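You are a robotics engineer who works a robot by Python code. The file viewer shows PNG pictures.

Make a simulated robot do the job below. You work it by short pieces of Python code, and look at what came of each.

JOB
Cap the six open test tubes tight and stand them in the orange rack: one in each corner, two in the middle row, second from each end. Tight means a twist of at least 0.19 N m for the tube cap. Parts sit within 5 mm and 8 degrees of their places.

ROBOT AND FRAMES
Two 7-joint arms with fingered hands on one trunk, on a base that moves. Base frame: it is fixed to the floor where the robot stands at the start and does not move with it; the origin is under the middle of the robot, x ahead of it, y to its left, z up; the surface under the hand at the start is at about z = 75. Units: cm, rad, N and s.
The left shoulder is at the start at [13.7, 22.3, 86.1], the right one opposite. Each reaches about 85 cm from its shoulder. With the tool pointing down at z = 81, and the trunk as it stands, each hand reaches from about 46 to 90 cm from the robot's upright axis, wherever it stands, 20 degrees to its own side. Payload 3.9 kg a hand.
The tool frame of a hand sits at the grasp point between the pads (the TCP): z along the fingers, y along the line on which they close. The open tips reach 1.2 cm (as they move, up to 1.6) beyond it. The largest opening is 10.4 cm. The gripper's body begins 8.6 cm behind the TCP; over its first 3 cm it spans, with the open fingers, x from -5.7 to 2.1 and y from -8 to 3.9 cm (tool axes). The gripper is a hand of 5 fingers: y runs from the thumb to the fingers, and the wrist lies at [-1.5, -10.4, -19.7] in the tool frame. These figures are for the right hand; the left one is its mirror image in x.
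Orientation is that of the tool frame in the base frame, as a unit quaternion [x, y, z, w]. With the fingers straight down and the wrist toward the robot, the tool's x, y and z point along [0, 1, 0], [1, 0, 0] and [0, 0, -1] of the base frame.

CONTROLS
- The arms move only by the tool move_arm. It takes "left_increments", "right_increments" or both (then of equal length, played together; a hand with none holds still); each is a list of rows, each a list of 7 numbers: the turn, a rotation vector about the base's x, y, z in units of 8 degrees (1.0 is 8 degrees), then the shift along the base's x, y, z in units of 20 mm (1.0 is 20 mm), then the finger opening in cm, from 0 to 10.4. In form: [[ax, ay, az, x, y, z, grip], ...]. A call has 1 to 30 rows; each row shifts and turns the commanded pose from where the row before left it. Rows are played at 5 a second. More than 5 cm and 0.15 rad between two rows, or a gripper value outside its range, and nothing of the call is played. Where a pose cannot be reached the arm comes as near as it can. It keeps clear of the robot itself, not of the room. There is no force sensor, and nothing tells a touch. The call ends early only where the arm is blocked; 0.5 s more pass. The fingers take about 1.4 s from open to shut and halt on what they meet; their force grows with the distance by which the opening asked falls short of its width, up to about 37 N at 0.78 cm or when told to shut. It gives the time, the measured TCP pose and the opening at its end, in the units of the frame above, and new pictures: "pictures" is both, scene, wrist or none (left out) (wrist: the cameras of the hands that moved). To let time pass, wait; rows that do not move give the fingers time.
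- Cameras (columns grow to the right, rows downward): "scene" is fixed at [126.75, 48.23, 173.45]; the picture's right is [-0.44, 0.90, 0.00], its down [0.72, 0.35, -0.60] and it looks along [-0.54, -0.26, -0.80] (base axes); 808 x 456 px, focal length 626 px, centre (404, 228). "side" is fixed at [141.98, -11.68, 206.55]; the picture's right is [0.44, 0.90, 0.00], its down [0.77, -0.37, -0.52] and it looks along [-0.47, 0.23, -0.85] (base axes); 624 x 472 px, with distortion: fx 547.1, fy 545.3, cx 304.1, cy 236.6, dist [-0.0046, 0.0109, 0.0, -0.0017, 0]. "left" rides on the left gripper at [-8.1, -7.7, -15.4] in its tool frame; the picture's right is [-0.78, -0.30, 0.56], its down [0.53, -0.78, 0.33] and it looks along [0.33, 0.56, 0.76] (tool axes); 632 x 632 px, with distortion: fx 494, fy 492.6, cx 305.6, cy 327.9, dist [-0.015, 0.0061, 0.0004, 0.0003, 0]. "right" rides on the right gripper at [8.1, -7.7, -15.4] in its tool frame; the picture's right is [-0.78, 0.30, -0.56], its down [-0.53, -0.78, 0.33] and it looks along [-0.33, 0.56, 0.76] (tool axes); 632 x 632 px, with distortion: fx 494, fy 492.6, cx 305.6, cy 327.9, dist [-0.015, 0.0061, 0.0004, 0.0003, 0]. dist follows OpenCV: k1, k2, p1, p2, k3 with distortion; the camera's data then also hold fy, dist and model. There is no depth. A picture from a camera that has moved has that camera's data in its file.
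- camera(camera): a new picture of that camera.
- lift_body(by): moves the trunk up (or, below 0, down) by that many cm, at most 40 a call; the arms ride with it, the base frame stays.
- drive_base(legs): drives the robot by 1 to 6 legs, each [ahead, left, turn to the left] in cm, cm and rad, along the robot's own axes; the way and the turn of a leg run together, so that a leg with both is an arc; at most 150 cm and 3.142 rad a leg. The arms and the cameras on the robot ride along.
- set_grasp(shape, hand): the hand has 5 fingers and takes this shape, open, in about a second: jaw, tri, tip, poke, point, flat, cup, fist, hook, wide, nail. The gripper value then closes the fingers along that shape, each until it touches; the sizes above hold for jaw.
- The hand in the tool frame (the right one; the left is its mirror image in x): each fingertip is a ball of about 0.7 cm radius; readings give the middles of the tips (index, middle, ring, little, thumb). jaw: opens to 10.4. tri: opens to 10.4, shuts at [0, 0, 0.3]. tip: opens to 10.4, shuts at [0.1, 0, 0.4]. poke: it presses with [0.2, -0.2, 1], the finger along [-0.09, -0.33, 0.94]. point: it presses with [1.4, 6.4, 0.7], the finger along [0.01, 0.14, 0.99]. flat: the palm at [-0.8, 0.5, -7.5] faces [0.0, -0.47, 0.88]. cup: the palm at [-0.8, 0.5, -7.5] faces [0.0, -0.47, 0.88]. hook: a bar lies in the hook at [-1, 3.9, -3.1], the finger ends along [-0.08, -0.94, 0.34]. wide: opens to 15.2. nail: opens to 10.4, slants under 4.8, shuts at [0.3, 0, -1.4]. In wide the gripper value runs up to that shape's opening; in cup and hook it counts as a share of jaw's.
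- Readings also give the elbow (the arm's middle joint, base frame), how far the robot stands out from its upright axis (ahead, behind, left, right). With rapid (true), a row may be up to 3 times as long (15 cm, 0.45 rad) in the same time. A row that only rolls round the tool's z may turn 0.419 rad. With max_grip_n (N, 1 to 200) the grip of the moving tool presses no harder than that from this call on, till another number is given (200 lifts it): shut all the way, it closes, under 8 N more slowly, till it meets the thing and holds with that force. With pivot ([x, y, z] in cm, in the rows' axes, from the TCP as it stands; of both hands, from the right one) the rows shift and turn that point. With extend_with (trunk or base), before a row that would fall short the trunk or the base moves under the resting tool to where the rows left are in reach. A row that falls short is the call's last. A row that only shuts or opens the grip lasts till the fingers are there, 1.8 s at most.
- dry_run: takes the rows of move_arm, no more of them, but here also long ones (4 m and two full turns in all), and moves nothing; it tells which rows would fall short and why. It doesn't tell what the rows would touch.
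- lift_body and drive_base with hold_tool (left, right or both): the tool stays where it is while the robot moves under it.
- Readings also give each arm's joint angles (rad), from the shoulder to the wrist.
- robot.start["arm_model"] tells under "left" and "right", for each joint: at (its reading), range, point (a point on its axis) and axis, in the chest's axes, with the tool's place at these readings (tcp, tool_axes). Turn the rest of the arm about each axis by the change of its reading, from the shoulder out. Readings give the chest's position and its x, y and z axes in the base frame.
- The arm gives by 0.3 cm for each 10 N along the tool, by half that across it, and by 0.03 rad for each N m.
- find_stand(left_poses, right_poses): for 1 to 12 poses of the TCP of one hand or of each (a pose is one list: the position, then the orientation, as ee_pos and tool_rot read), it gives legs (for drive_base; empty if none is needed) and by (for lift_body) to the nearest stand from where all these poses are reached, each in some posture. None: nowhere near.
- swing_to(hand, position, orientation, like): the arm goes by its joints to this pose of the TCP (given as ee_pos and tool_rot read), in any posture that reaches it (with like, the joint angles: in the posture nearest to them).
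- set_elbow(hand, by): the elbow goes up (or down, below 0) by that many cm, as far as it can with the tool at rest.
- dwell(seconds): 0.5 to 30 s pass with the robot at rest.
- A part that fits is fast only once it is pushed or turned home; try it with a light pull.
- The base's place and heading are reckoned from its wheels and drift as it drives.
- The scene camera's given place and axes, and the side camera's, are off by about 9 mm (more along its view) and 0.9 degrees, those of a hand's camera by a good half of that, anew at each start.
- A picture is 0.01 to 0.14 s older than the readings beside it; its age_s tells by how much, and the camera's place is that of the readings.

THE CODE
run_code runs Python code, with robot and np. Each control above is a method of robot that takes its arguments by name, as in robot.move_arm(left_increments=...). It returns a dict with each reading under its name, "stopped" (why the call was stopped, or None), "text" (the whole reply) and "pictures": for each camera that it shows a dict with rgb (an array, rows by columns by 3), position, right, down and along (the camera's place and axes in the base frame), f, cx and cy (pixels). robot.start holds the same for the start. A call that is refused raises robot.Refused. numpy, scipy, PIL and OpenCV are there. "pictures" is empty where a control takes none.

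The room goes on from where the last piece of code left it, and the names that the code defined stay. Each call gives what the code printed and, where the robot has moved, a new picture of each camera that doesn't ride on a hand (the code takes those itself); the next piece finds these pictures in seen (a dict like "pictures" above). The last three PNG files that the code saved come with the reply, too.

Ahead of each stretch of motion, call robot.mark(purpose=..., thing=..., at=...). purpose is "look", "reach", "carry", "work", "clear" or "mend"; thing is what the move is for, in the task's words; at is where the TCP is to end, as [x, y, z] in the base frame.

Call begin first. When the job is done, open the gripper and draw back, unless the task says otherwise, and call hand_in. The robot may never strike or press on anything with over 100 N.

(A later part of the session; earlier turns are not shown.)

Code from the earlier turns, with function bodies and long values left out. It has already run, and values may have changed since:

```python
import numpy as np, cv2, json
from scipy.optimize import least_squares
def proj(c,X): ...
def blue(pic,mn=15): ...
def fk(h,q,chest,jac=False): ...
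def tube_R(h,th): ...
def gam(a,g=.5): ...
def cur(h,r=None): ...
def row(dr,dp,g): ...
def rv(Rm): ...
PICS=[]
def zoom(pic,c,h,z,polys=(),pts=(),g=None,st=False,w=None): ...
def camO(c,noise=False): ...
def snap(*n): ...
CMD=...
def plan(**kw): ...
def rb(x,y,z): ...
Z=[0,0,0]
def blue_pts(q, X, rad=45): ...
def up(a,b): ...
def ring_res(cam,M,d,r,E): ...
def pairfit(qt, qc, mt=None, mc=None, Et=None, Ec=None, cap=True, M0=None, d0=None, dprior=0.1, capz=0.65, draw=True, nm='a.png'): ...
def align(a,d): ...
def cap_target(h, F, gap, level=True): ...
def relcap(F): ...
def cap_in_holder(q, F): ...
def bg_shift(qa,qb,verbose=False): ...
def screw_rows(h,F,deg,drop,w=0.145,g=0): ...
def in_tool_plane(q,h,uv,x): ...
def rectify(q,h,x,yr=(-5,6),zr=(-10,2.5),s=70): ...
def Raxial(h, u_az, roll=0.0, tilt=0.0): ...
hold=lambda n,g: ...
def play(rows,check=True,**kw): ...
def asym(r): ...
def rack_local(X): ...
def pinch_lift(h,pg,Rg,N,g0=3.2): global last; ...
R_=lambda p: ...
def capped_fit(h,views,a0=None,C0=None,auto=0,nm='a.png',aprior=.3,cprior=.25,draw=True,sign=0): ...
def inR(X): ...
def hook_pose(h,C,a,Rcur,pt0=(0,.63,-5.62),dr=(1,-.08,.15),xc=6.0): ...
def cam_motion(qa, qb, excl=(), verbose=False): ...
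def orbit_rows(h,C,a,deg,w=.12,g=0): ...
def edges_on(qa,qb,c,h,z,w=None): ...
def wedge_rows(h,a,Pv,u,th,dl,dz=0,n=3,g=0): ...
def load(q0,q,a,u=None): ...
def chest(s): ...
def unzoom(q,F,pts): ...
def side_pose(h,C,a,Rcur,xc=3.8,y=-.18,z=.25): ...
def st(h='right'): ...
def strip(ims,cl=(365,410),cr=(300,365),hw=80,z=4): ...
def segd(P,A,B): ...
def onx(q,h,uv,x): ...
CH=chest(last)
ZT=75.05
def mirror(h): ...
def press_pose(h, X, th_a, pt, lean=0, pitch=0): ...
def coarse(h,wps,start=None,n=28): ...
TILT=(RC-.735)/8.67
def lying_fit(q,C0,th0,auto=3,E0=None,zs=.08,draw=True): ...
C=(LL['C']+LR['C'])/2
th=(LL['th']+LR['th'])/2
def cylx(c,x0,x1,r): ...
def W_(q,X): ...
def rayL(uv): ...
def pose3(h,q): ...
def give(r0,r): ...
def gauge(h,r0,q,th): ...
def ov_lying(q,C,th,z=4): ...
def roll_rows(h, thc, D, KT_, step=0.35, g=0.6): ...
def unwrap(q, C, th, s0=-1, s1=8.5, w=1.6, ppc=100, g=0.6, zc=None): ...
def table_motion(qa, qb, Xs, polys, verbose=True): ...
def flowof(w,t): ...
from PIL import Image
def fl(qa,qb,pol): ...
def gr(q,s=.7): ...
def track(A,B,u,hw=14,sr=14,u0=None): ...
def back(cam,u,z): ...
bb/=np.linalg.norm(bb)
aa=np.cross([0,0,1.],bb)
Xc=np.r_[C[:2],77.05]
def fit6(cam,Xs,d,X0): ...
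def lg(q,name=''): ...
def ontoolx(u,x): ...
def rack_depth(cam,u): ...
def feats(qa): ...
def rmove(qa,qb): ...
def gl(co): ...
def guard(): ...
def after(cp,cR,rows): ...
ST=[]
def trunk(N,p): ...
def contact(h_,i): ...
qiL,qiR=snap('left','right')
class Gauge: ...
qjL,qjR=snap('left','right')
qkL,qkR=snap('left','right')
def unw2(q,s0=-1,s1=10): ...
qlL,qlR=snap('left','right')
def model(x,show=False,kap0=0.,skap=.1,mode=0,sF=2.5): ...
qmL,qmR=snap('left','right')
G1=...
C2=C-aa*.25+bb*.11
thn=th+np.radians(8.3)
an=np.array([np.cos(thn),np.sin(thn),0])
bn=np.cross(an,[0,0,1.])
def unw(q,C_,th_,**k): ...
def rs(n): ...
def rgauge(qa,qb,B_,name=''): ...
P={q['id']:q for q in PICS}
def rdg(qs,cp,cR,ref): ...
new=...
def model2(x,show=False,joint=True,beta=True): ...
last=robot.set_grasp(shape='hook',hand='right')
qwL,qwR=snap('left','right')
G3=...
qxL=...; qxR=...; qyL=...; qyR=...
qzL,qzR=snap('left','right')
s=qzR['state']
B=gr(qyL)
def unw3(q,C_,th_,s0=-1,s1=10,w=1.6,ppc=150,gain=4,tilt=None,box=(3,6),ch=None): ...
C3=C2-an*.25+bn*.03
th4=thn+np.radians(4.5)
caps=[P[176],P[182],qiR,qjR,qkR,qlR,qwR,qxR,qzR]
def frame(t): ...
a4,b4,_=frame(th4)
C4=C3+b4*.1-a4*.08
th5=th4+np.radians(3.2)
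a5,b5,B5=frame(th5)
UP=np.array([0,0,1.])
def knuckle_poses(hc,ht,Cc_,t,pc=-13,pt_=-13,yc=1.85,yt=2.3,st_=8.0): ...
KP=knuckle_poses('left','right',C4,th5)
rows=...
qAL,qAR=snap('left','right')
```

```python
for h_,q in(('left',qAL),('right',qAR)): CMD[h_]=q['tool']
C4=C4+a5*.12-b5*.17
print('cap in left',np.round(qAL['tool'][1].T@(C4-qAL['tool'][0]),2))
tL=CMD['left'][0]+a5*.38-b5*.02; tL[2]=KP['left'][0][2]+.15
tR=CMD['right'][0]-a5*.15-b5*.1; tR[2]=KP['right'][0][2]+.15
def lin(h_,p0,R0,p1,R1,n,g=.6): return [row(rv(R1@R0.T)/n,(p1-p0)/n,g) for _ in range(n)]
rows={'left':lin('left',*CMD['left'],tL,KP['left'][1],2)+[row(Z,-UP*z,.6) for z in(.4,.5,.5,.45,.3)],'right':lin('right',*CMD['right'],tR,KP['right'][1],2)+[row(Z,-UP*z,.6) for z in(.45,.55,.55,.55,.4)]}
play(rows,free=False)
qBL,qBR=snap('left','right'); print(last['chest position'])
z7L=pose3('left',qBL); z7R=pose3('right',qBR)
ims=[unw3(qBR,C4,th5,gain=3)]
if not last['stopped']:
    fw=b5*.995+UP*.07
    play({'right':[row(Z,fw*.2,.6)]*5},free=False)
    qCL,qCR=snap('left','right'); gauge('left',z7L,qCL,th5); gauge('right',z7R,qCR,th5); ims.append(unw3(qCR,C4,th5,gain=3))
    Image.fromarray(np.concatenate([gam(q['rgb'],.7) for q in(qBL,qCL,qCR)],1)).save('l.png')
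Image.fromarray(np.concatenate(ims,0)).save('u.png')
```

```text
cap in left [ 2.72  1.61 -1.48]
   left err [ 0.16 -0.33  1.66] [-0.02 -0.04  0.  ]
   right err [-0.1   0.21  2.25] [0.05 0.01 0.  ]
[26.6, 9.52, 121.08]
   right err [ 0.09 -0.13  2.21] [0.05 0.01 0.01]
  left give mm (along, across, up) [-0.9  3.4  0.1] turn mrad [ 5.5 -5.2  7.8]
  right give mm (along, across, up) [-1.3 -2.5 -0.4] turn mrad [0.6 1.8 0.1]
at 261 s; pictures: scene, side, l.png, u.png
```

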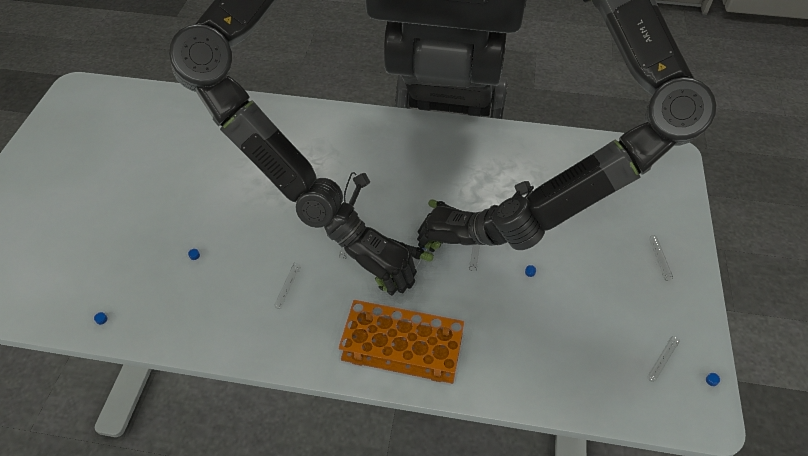

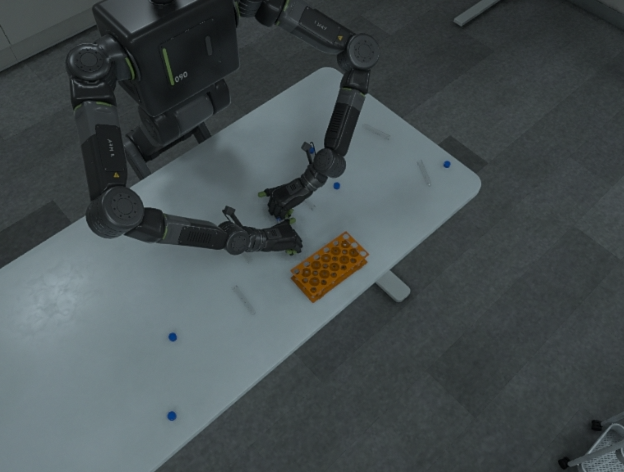

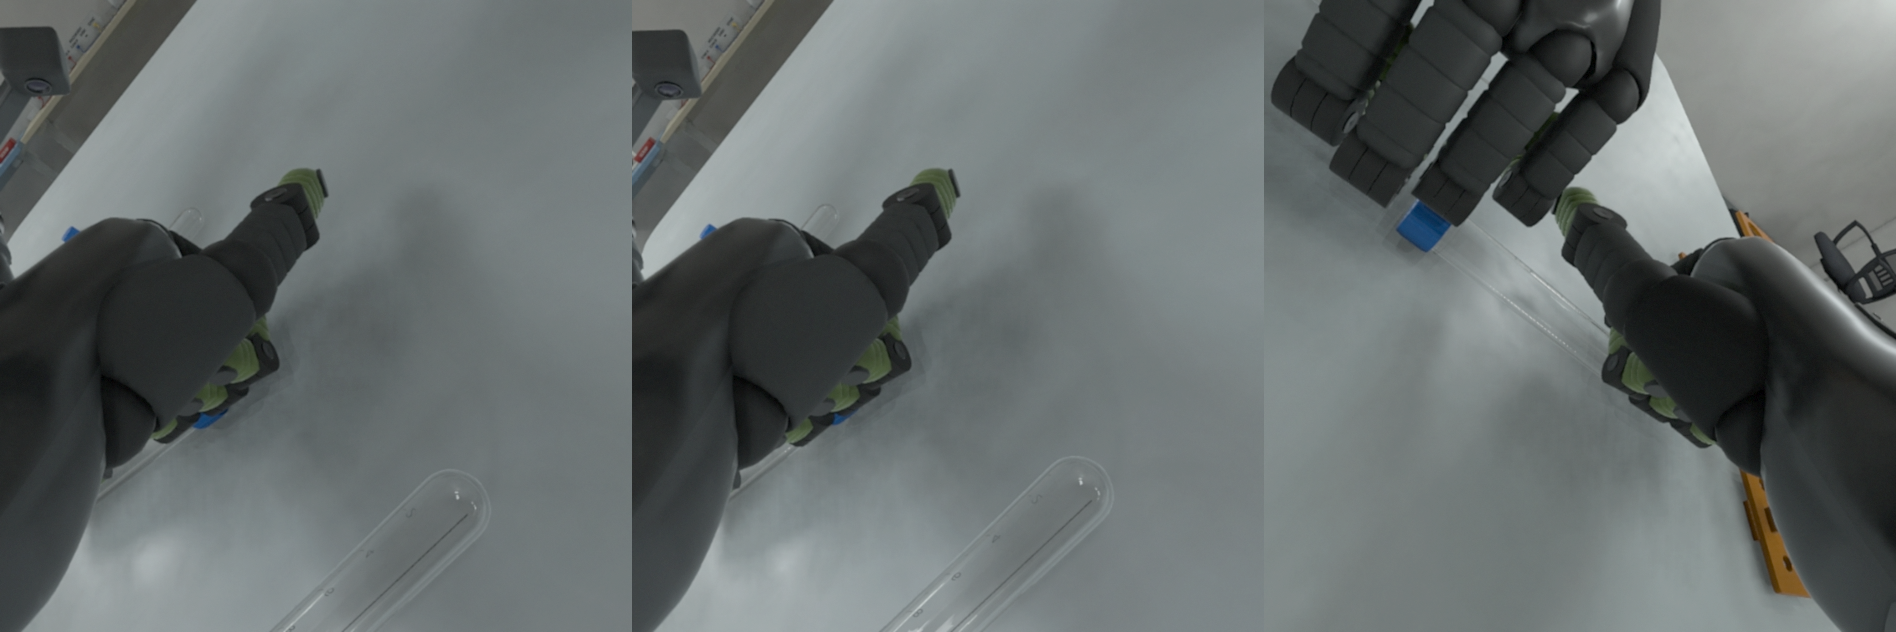

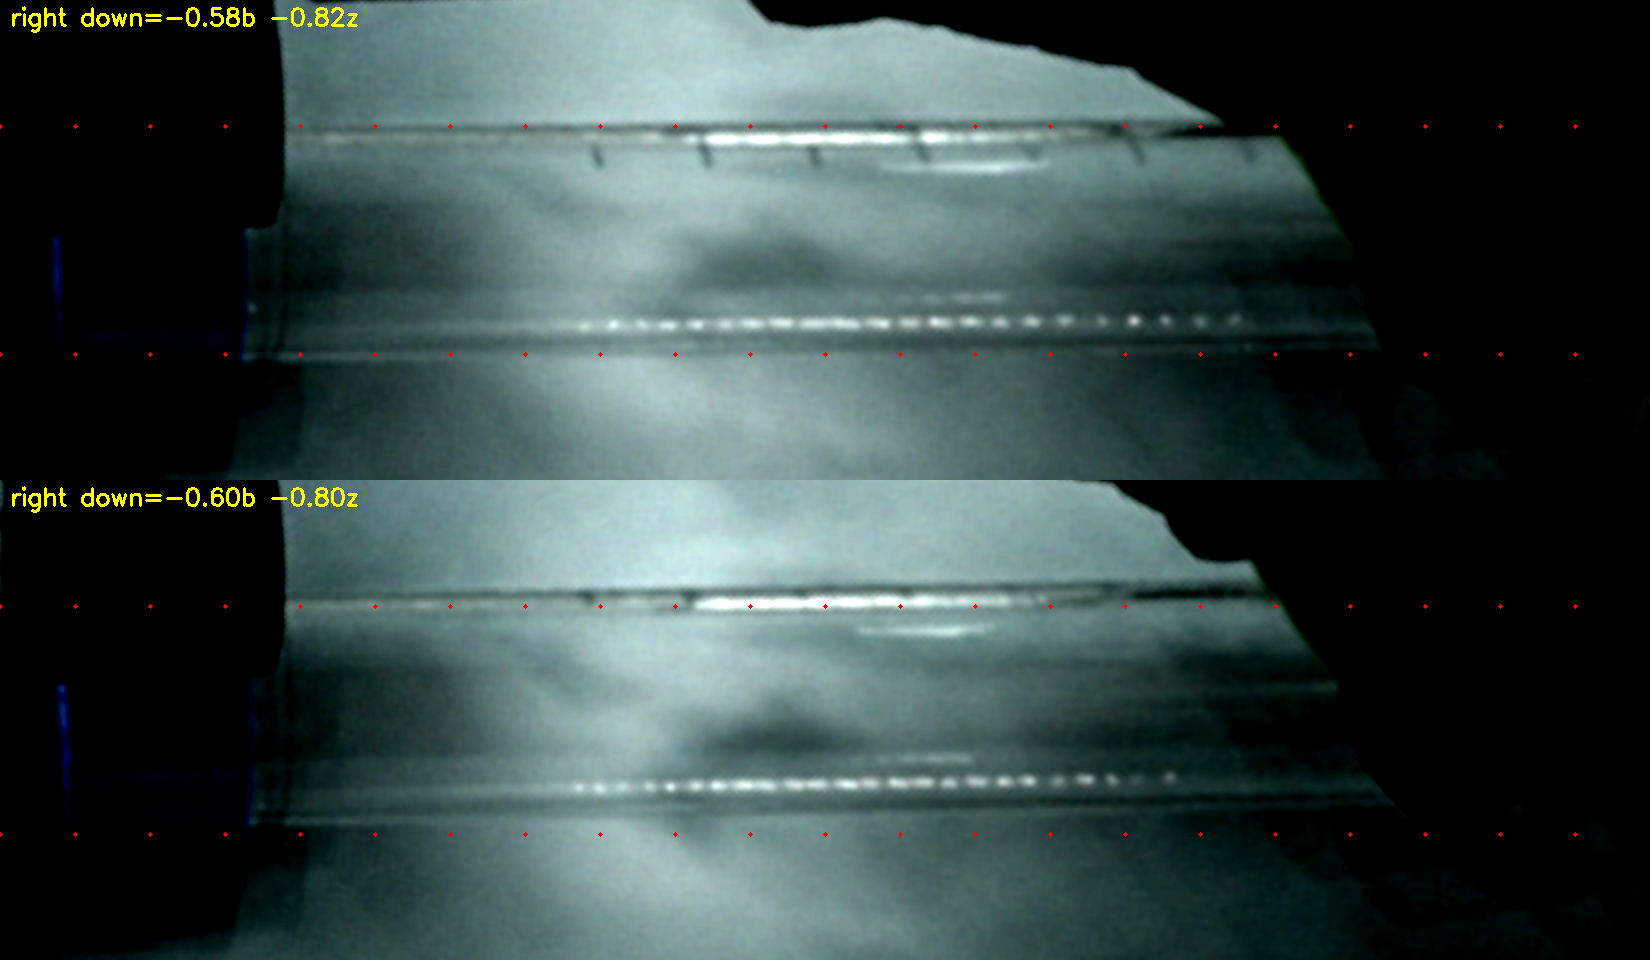

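```python
play({'right':[row(Z,fw*.18,.6)]*4},free=False)
qDL,qDR=snap('left','right'); gauge('left',z7L,qDL,th5); gauge('right',z7R,qDR,th5)
G4=Gauge(qBL,[(462,495),(410,513),(370,553),(330,592),(195,215)],[(85,30),(98,12),(12,150),(30,135),(60,135)],np.r_[C4[:2],77.0])
for q in(qCL,qDL): G4(q,'',B5)
print(last['right_fingertips'][0],last['left_fingertips'][2],np.round(qDR['tool'][1].T@(np.r_[(C4-a5*8+b5*.45)[:2],75.82]-qDR['tool'][0]),2))
Image.fromarray(np.concatenate([unw3(q,C4,th5,gain=3) for q in(qBR,qCR,qDR)],0)).save('u.png')
Image.fromarray(np.concatenate([gam(q['rgb'],.7) for q in(qCL,qDL,qDR)],1)).save('l.png')
```

```text
right err [ 0.06 -0.05  2.26] [0.04 0.01 0.  ]
  left give mm (along, across, up) [-0.9  4.3  0.2] turn mrad [ 7.3 -6.8  8.9]
  right give mm (along, across, up) [-1.7 -2.3 -0.7] turn mrad [10.5  0.2 -2.4]
 left contact mm [-0.2   3.91  0.32] rot mrad [ 6.2 -5.4  7.6] cost 9.7 10
 left contact mm [ 0.45  4.71 -0.01] rot mrad [ 8.3 -6.8  8. ] cost 7.6 10
[0.75, 0.06, -5.37] [2.73, -0.16, -5.35] [ 0.75  1.05 -2.24]
at 263 s; pictures: scene, side, u.png, l.png
```

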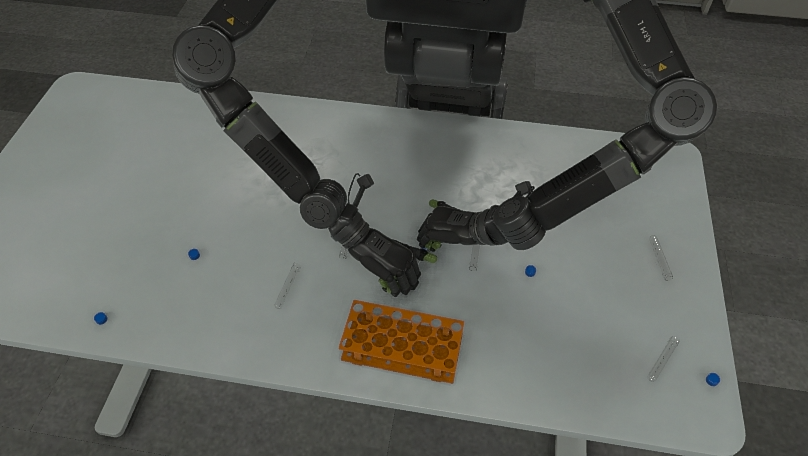

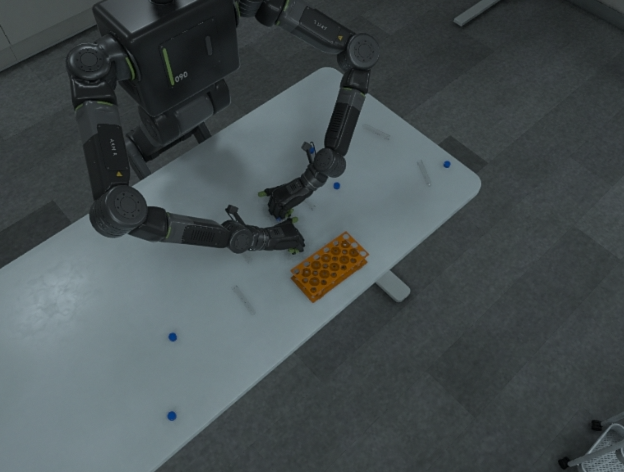

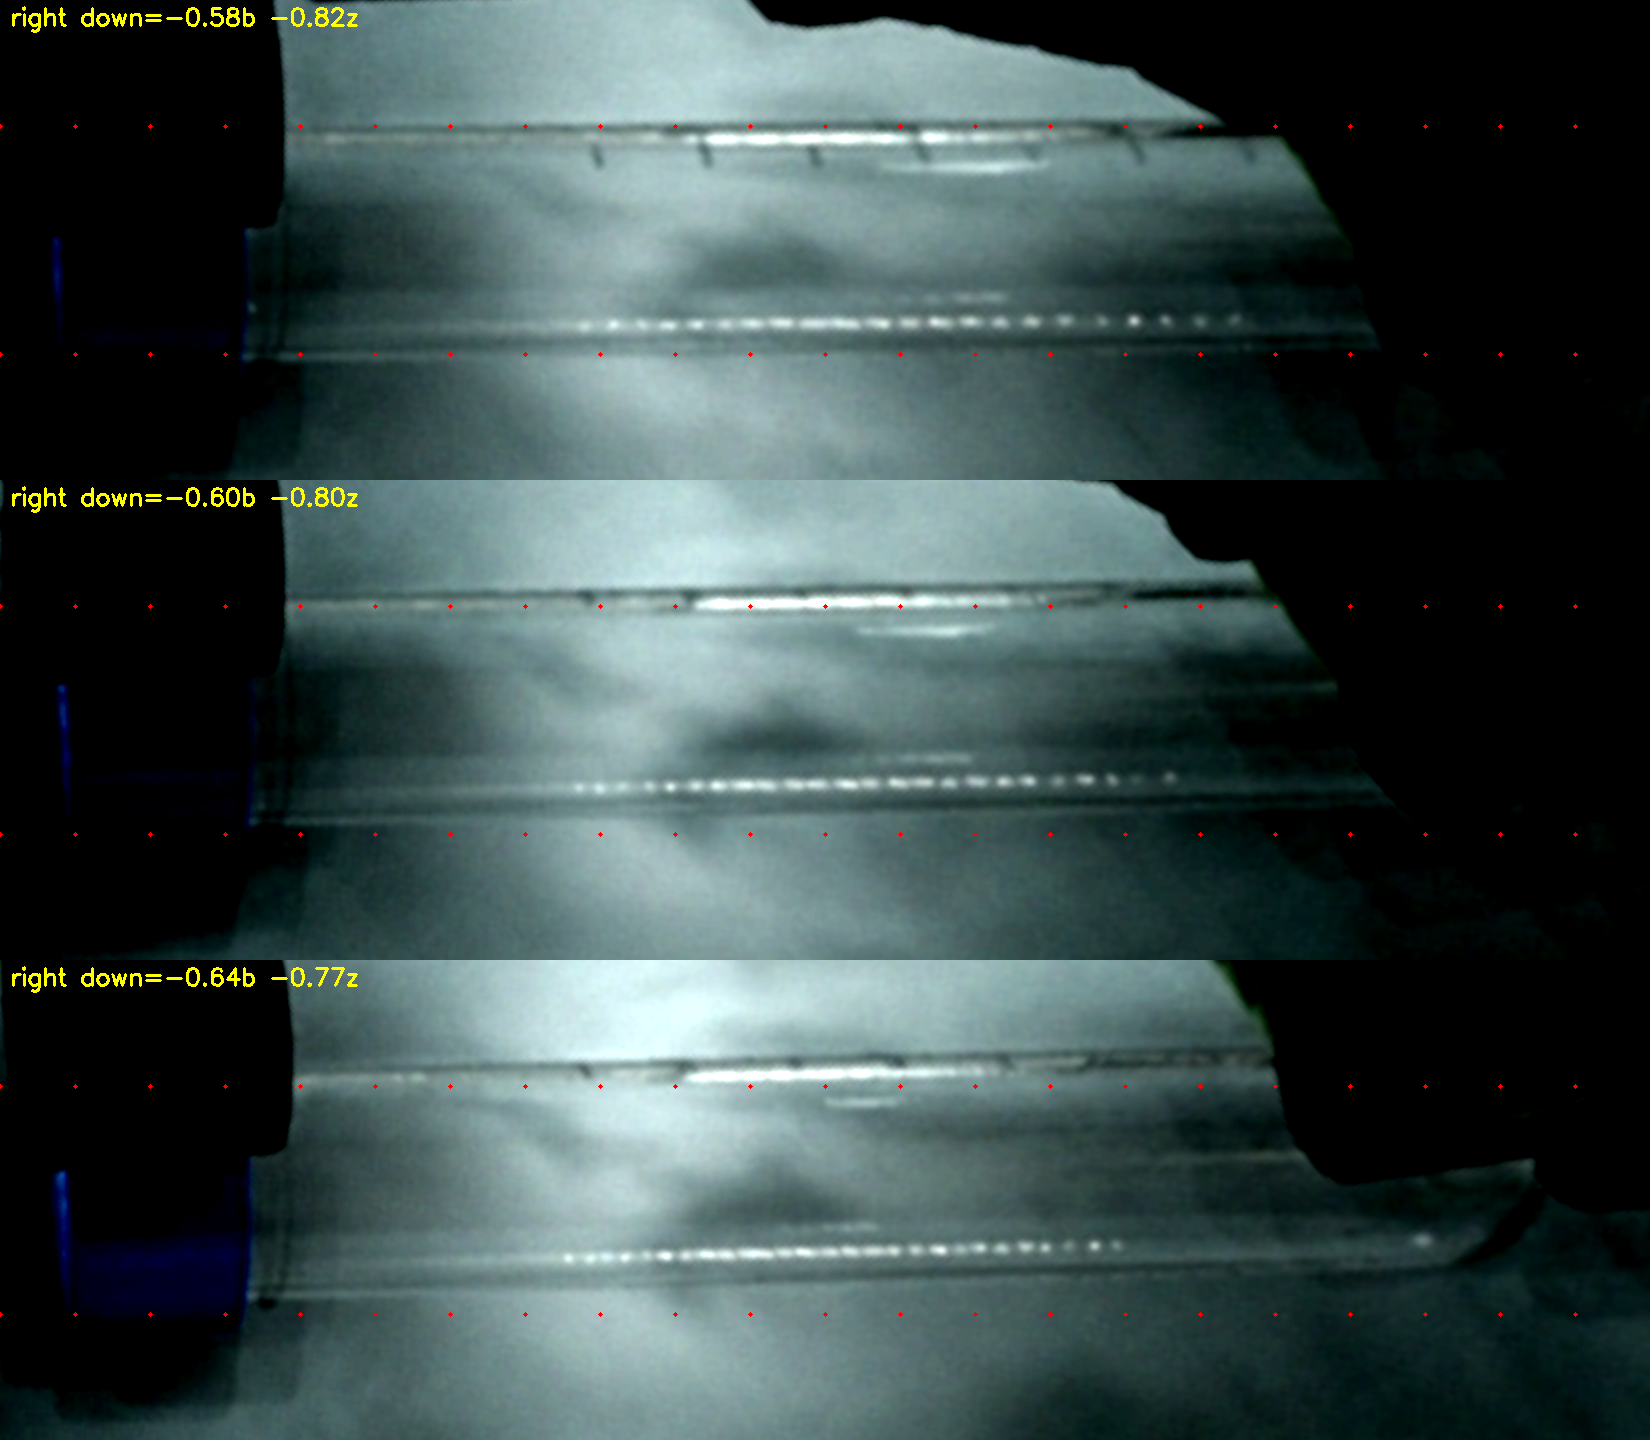

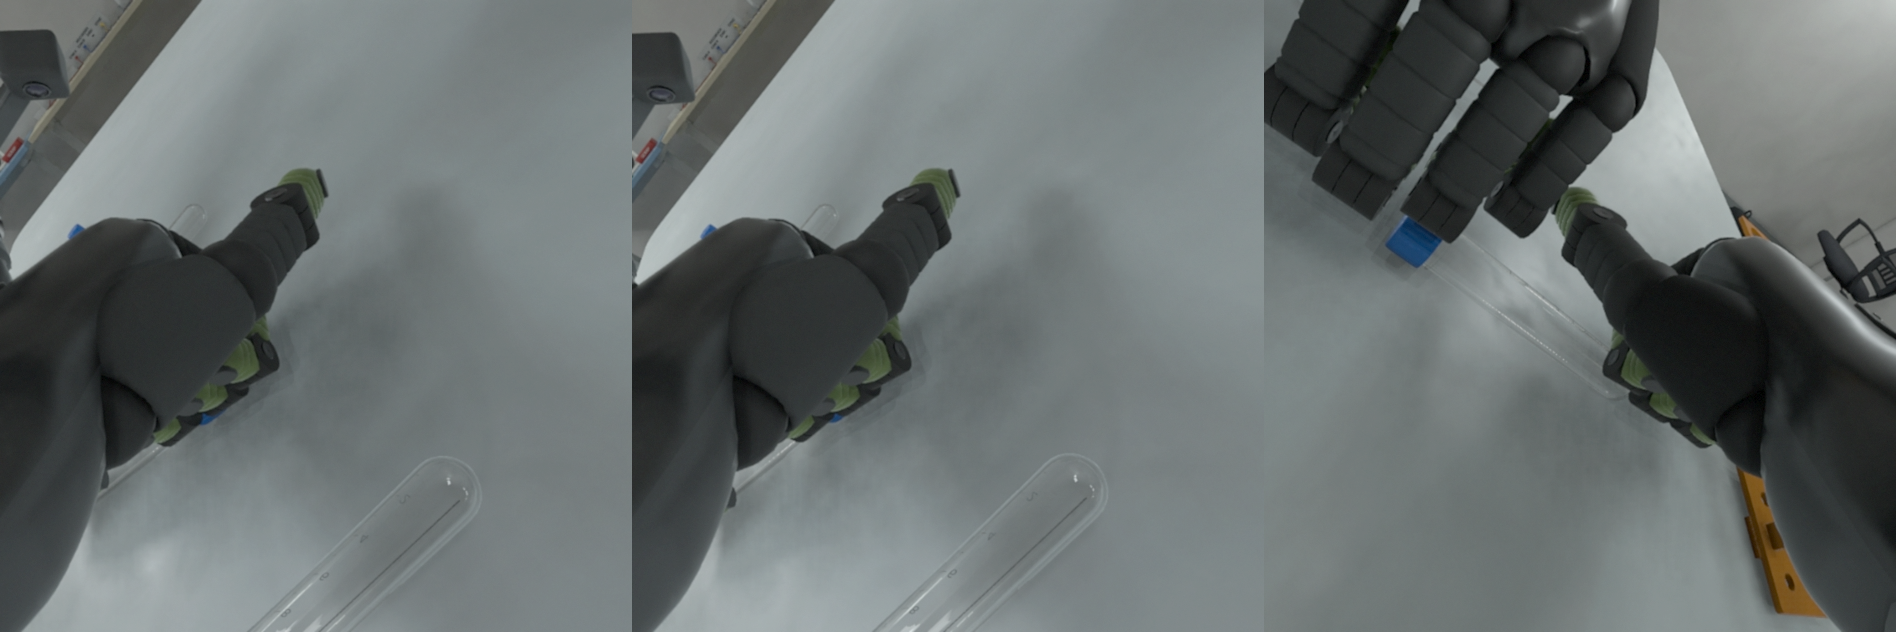

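```python
P={q['id']:q for q in PICS}
def Jof(q):
    h_=q['name']; J=fk(h_,q['state'][h_+'_joint angles'],CH,jac=True)[3].copy(); J[:3]/=100; return J
def at_tcp(x,X0,q): # (rot mrad, mm at X0) -> (mm at TCP, mrad)
    return np.r_[x[3:]+np.cross(x[:3],q['tool'][0]-X0)*.01,x[:3]]
import io,contextlib
with contextlib.redirect_stdout(io.StringIO()):
    gB={q['id']:at_tcp(G1(q),Xc,q) for q in(qjL,qkL,qlL,qmL)}; gC={q['id']:at_tcp(G4(q),G4.X0,q) for q in(qCL,qDL)}
# states: q, axis point of the cap/tube, frame, zero-twist slope prior
def SS(q,X_,t,slope=None): return dict(q=q,X=np.array(X_),B=frame(t)[2],J=Jof(q),sl=slope,r=.97 if q['name']=='left' else .76)
cA=np.r_[C[:2],76.02]; STT={}
for i,db,sl in[(179,-.07,0),(181,.02,None),(183,.01,None),(189,-.04,None),(191,.01,None),(197,-.11,0)]: STT[i]=SS(P[i],cA+bb*db-aa*.1,th,sl)
for q,db,sl in[(qiL,.2,.158),(qjL,.13,None),(qkL,.16,None),(qlL,.17,None),(qmL,.08,.158)]: STT[q['id']]=SS(q,cA+bb*db-aa*.2,th,sl)
for q,db,sl in[(qBL,0,None),(qCL,.19,None),(qDL,.24,None)]: STT[q['id']]=SS(q,C4+b5*db,th5,sl)
for i,db in[(180,.05),(182,.2),(184,.08),(190,.12),(192,.17)]: STT[i]=SS(P[i],np.r_[(C-aa*8.2+bb*db)[:2],75.81],th)
for q,db in[(qBR,.03),(qCR,.33),(qDR,.42)]: STT[q['id']]=SS(q,np.r_[(C4-a5*8+b5*db)[:2],75.81],th5)
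OBS=[]  # (state, ref state or None, give, sd)
sL=np.array([.25,.25,.25,.8,2.5,.8]); sR=np.array([.6,.6,.5,1.3,2,1.5]); sRd=np.array([.8,.8,.7,2.5,2.5,2.5]); sD=np.array([.2,.12,.2,.5,1.2,.5])
gA={i:g_ for h_,i,g_ in ST}
OBS+=[(179,None,gA[179],sL),(197,None,gA[197],sL),(181,179,gA[181]-gA[179],sD*[1,1,1,1,2,1]),(183,179,gA[183]-gA[179],sD*[1,1,1,1,2,1]),(189,197,gA[189]-gA[197],sD*[1,1,1,1,2,1]),(191,197,gA[191]-gA[197],sD*[1,1,1,1,2,1])]
OBS+=[(qiL['id'],None,new[0][2],sRd)]+[(i,qiL['id'],g_,sD) for i,g_ in gB.items()]
OBS+=[(qBL['id'],None,rdg([qBL],z7L['cp'],z7L['cR'],0),sRd)]+[(i,qBL['id'],g_,sD) for i,g_ in gC.items()]
OBS+=[(i,None,gA[i],sR) for i in(180,182,184,190,192)]
for q,D_ in[(qBR,0),(qCR,1.0),(qDR,1.72)]: OBS.append((q['id'],None,rdg([q],z7R['cp']+fw*D_,z7R['cR'],0),sRd))
keys=list(STT); PAIR=[(179,180),(181,182),(183,184),(189,190),(191,192),(qBL['id'],qBR['id']),(qCL['id'],qCR['id']),(qDL['id'],qDR['id'])]
def model3(x,show=False,useR=True,adm=1.):
    Kc=np.exp(x[:7]); r=[(x[:7]-np.log([.4,.4,.4,.4,.8,.8,.8]))/1.2,x[7:15]/.15,[x[15]/.06]]; Y={}; FF={}
    for k,i in enumerate(keys):
        S_=STT[i]; q=S_['q']; Fl=x[16+3*k:19+3*k]; F=S_['B'].T@Fl; g=(0 if q['name']=='left' else 2)+(i>240); o=x[7+2*g:9+2*g]
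        rr=(S_['X']+S_['B'][:2].T@o+UP*S_['r']-q['tool'][0])/100; W=np.r_[F,np.cross(rr,F)]; z=q['tool'][1][:,2]
        Y[i]=adm*np.r_[.15*F+.15*z*(z@F),30*W[3:]]+S_['J']@(Kc*(S_['J'].T@W)); FF[i]=Fl
        if S_['sl'] is not None: r.append([(Fl[1]-(x[15]+S_['sl'])*Fl[2])/.7])
    for i,j,g_,sd in OBS:
        e=Y[i]-(Y[j] if j else 0)-g_; B_=STT[i]['B']; e=np.r_[B_@e[:3],B_@e[3:]]; r.append(e/sd)
        if show: print(STT[i]['q']['name'][0],i,j,'F',np.round(FF[i],1),'res',np.round(e,1))
    return np.concatenate(r)
x0=np.r_[np.log([.4]*7),np.zeros(9),np.tile([0,0,35.],len(keys))]
s=least_squares(model3,x0,loss='soft_l1',f_scale=2); print('cost %.1f'%s.cost,len(s.fun),'K',np.round(1000/np.exp(s.x[:7])),s.x[7:16]); _=model3(s.x,True)
cov=np.linalg.inv(s.jac.T@s.jac); k1,k2=17+3*keys.index(qDL['id']),17+3*keys.index(qBL['id']); print('dF',s.x[k1]-s.x[k2],np.sqrt(cov[k1,k1]+cov[k2,k2]-2*cov[k1,k2]))
```

```text
cost 127.2 152 K [4717. 1375. 1297. 1004.  526. 2010. 1448.] [-0.13  0.68  0.14  0.1  -0.51  0.17  0.02 -0.11  0.02]
l 179 None F [ 1.8  0.9 24.3] res [-0.1 -0.1 -0.2  5.2  1.4 -0.7]
l 197 None F [ 3.4  0.8 34.2] res [-0.1  0.1 -0.  -0.4 -1.2 -0.4]
l 181 179 F [ 2.9  3.9 25.2] res [ 0.1 -0.1 -0.1  0.2  0.1  0.5]
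l 183 179 F [ 2.2  4.2 26.2] res [-0.1  0.2  0.2 -1.  -0.2 -1.4]
l 189 197 F [ 5.   3.7 35. ] res [-0.2  0.1 -0.2  2.   0.8 -0.9]
l 191 197 F [ 1.9  5.  34.4] res [-0.2  0.1 -0.1  1.4  2.5 -1.8]
l 217 None F [ 1.8  6.  32.6] res [-0.6 -0.5 -0.7  1.  -2.3  5.2]
l 219 217 F [ 0.9  4.1 33. ] res [-0.1  0.1 -0.1  1.7  0.1 -3.8]
l 221 217 F [ 1.8  6.4 32.9] res [ 0.   0.1  0.1  0.7  1.9 -2.1]
l 223 217 F [ 1.2  8.4 32.6] res [-0.1  0.3  0.2 -0.4  0.8 -3.8]
l 225 217 F [ 2.   5.3 32.3] res [-0.  -0.   0.1 -1.8 -0.8  0.7]
l 255 None F [ 4.9  4.2 38.6] res [ 0.3  0.3 -0.2  5.9  1.5 -2.2]
l 257 255 F [ 6.4 11.3 40.1] res [ 0.2 -0.1 -0.   0.6  3.8  0.5]
l 259 255 F [ 9.1 13.1 40.5] res [ 0.4 -0.1  0.2 -0.3  2.5  0.8]
r 180 None F [-2.6 -2.6 26.3] res [-0.   0.5 -0.6 -1.1  1.6  0. ]
r 182 None F [-3.6 -8.4 29. ] res [-1.2  0.2 -0.1 -0.1  0.7  4.2]
r 184 None F [ -0.2 -11.   29.3] res [ 0.3 -0.1  0.1  0.2  1.9 -0.5]
r 190 None F [-2.4 -9.5 39.4] res [ 0.3  0.2 -0.2 -0.5  2.6 -0.7]
r 192 None F [-1.8 -9.9 40. ] res [-0.7 -0.9  0.6  2.3 -3.2  5. ]
r 256 None F [  2.7 -11.6  51.2] res [-0.4  0.6 -0.5 -2.8 -0.4  0.5]
r 258 None F [  3.1 -18.8  53.2] res [ 0.   0.2 -0.1 -1.  -0.2 -0.8]
r 260 None F [  3.1 -17.5  53.6] res [-0.1 -0.2  0.2  1.7 -0.   1.8]
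dF 8.867126313782345 0.5313907619059133
at 263 s; pictures: none, as the robot has not moved
```

```python
cand=[]
for q in PICS:
    if q['name'] not in('left','right','scene','side'): continue
    for h_ in('left','right'):
        if q['name']==h_: continue
        p,Rm=cur(h_,q['state']); X_=p+Rm@(np.array([-.8,.5,-7.5])*mirror(h_)); n_=Rm@[0,-.47,.88]; cq=camO(q); v=cq['position']-X_; d_=np.linalg.norm(v)
        if (X_-cq['position'])@cq['along']>3:
            u_=proj(cq,X_)[0]
            if 20<u_[0]<q['rgb'].shape[1]-20 and 20<u_[1]<q['rgb'].shape[0]-20: cand.append((round(float(n_@v/d_),2),round(d_),q['id'],h_,q['state'][h_+'_shape'],u_))
cand=sorted([c for c in cand if c[1]<70],key=lambda c:-c[0]); print([c[:5] for c in cand[:14]])
sel=[]; 
for c in cand:
    if all(abs(c[2]-o[2])>5 for o in sel): sel.append(c)
ims=[]
for c in sel[:6]:
    hw=int(min(200,494*9/c[1])); ims.append(cv2.resize(zoom(P[c[2]],c[5],hw,3,g=.5),(620,620)))
Image.fromarray(np.concatenate([np.concatenate(ims[:3],1),np.concatenate(ims[3:],1)],0)).save('h.png'); print([c[:5] for c in sel[:6]])
```

```text
[(0.98, 37, 47, 'right', 'tri'), (0.98, 32, 49, 'right', 'tri'), (0.98, 32, 50, 'right', 'tri'), (0.91, 38, 48, 'left', 'tri'), (0.91, 34, 51, 'left', 'tri'), (0.9, 35, 45, 'right', 'tri'), (0.76, 26, 113, 'right', 'hook'), (0.71, 26, 111, 'right', 'hook'), (0.66, 26, 107, 'right', 'hook'), (0.66, 26, 109, 'right', 'hook'), (0.64, 26, 105, 'right', 'hook'), (0.62, 25, 103, 'right', 'hook'), (0.62, 26, 115, 'right', 'hook'), (0.62, 26, 117, 'right', 'hook')]
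[(0.98, 37, 47, 'right', 'tri'), (0.76, 26, 113, 'right', 'hook'), (0.66, 26, 107, 'right', 'hook'), (0.62, 26, 119, 'right', 'hook'), (0.61, 26, 125, 'right', 'hook'), (0.58, 28, 33, 'left', 'tri')]
at 263 s; pictures: h.png
```

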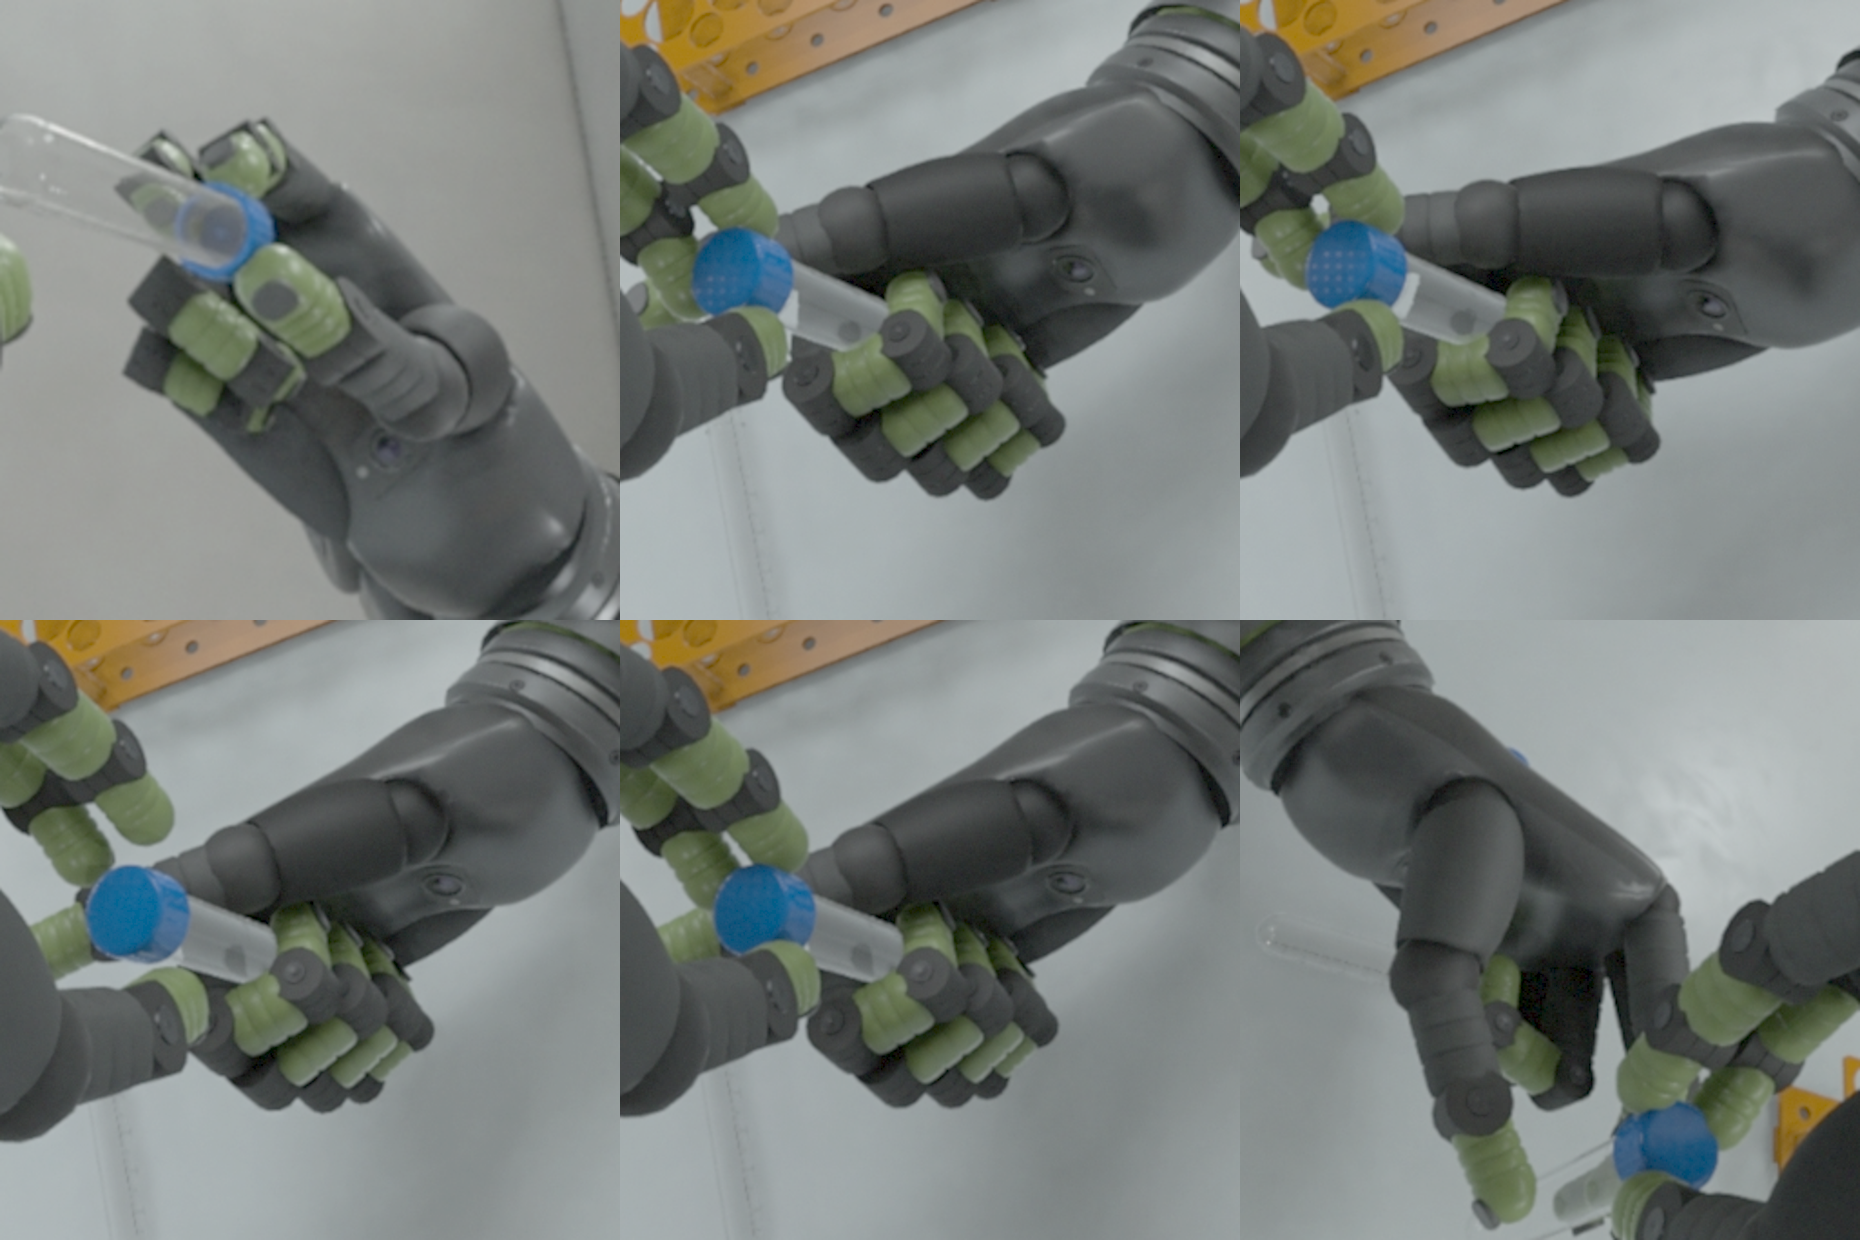

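```python
robot.mark(purpose='work',thing='tube cap (last tightening stroke)',at=[float(v) for v in CMD['right'][0]-b5*.3-UP*.5])
p,Rm=CMD['right']; v=Rm[:,0]*np.radians(-1)
rows={'right':[row(Z,UP*.8-b5*.15,.6),row(Z,UP*.9-b5*.25,.6),row(Z,UP*.75-b5*.35,.6),row(v/2,UP*.15-b5*.75-a5*.15,.6),row(v/2,-b5*.5-a5*.15,.6)],
      'left':[row(Z,Z,.6)]*2+[row(Z,-UP*.18,.6)]*3}
play(rows,free=False)
qEL,qER=snap('left','right'); G4(qEL,'baseline',B5)
G5=Gauge(qEL,[(462,495),(410,513),(370,553),(330,592),(195,215)],[(85,30),(98,12),(12,150),(30,135),(60,135)],np.r_[C4[:2],77.0])
print(np.round(qER['tool'][1].T@(np.r_[(C4-a5*8.3)[:2],75.82]-qER['tool'][0]),2))
Image.fromarray(np.concatenate([unw3(q,C4,th5,gain=3) for q in(qER,qEL)],0)).save('u.png')
```

```text
right err [-0.03 -0.1   0.  ] [-0.    0.01  0.  ]
   left err [ 0.28 -0.41  2.25] [-0.03 -0.06 -0.01]
baseline left contact mm [-0.61 -1.96  0.33] rot mrad [  7.5 -13.7  -6.7] cost 4.4 10
[ 0.72  2.5  -1.59]
at 265 s; pictures: scene, side, u.png
```

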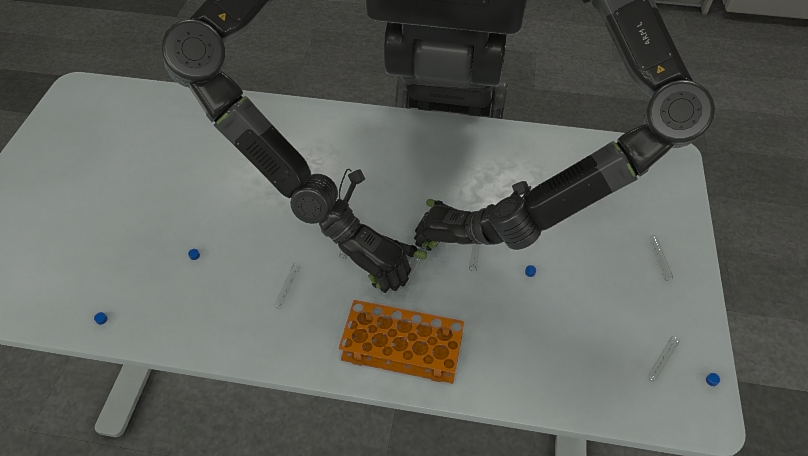

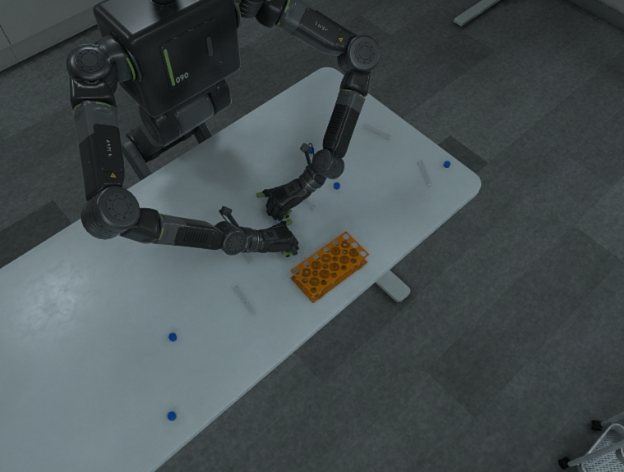

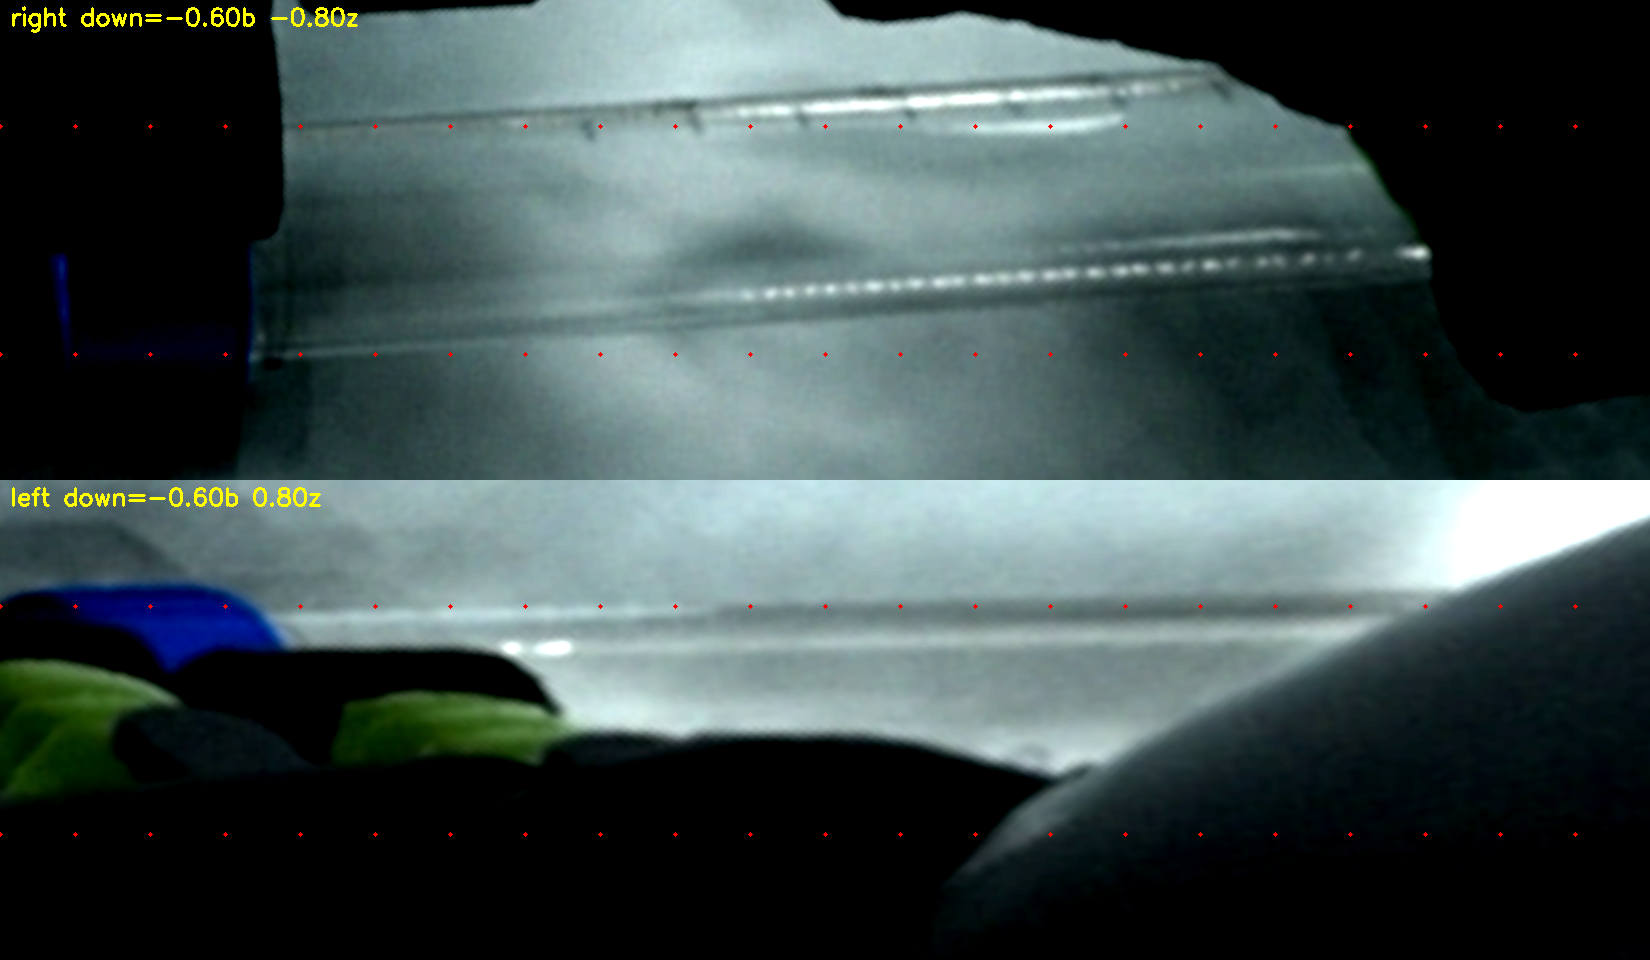

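```python
z8L=pose3('left',qEL)
rr=[row(Z,b5*.55-UP*.1,.6),row(Z,b5*.08-UP*.45,.6)]+[row(Z,-UP*z,.6) for z in(.6,.6,.5,.3)]+[row(Z,fw*.26,.6)]*4+[row(Z,b5*.26-UP*.2,.6)]*3
play({'right':rr},free=False)
qFL,qFR=snap('left','right'); G5(qFL,'peak',B5); gauge('left',z8L,qFL,th5); print(last['chest position'],np.round(qFR['tool'][1].T@(np.r_[(C4-a5*8.3+b5*.85)[:2],75.82]-qFR['tool'][0]),2))
Image.fromarray(np.concatenate([unw3(q,C4,th5,gain=3) for q in(qER,qFR,qFL)],0)).save('u.png')
Image.fromarray(np.concatenate([gam(q['rgb'],.7) for q in(qEL,qFL,qFR)],1)).save('l.png')
```

```text
right err [ 0.43 -0.15  2.91] [0.07 0.02 0.01]
STOPPED stopped in row 13 (right hand): the arm was blocked; the commanded pose is now the measured one
peak left contact mm [-0.66  4.35 -2.32] rot mrad [ 16.7 -17.8  19.1] cost 115.0 9
  left give mm (along, across, up) [-4.7  5.9  1.8] turn mrad [ 17.3 -20.5  18.3]
[27.48, 9.9, 121.01] [ 1.23  1.16 -2.08]
at 268 s; pictures: scene, side, u.png, l.png
```

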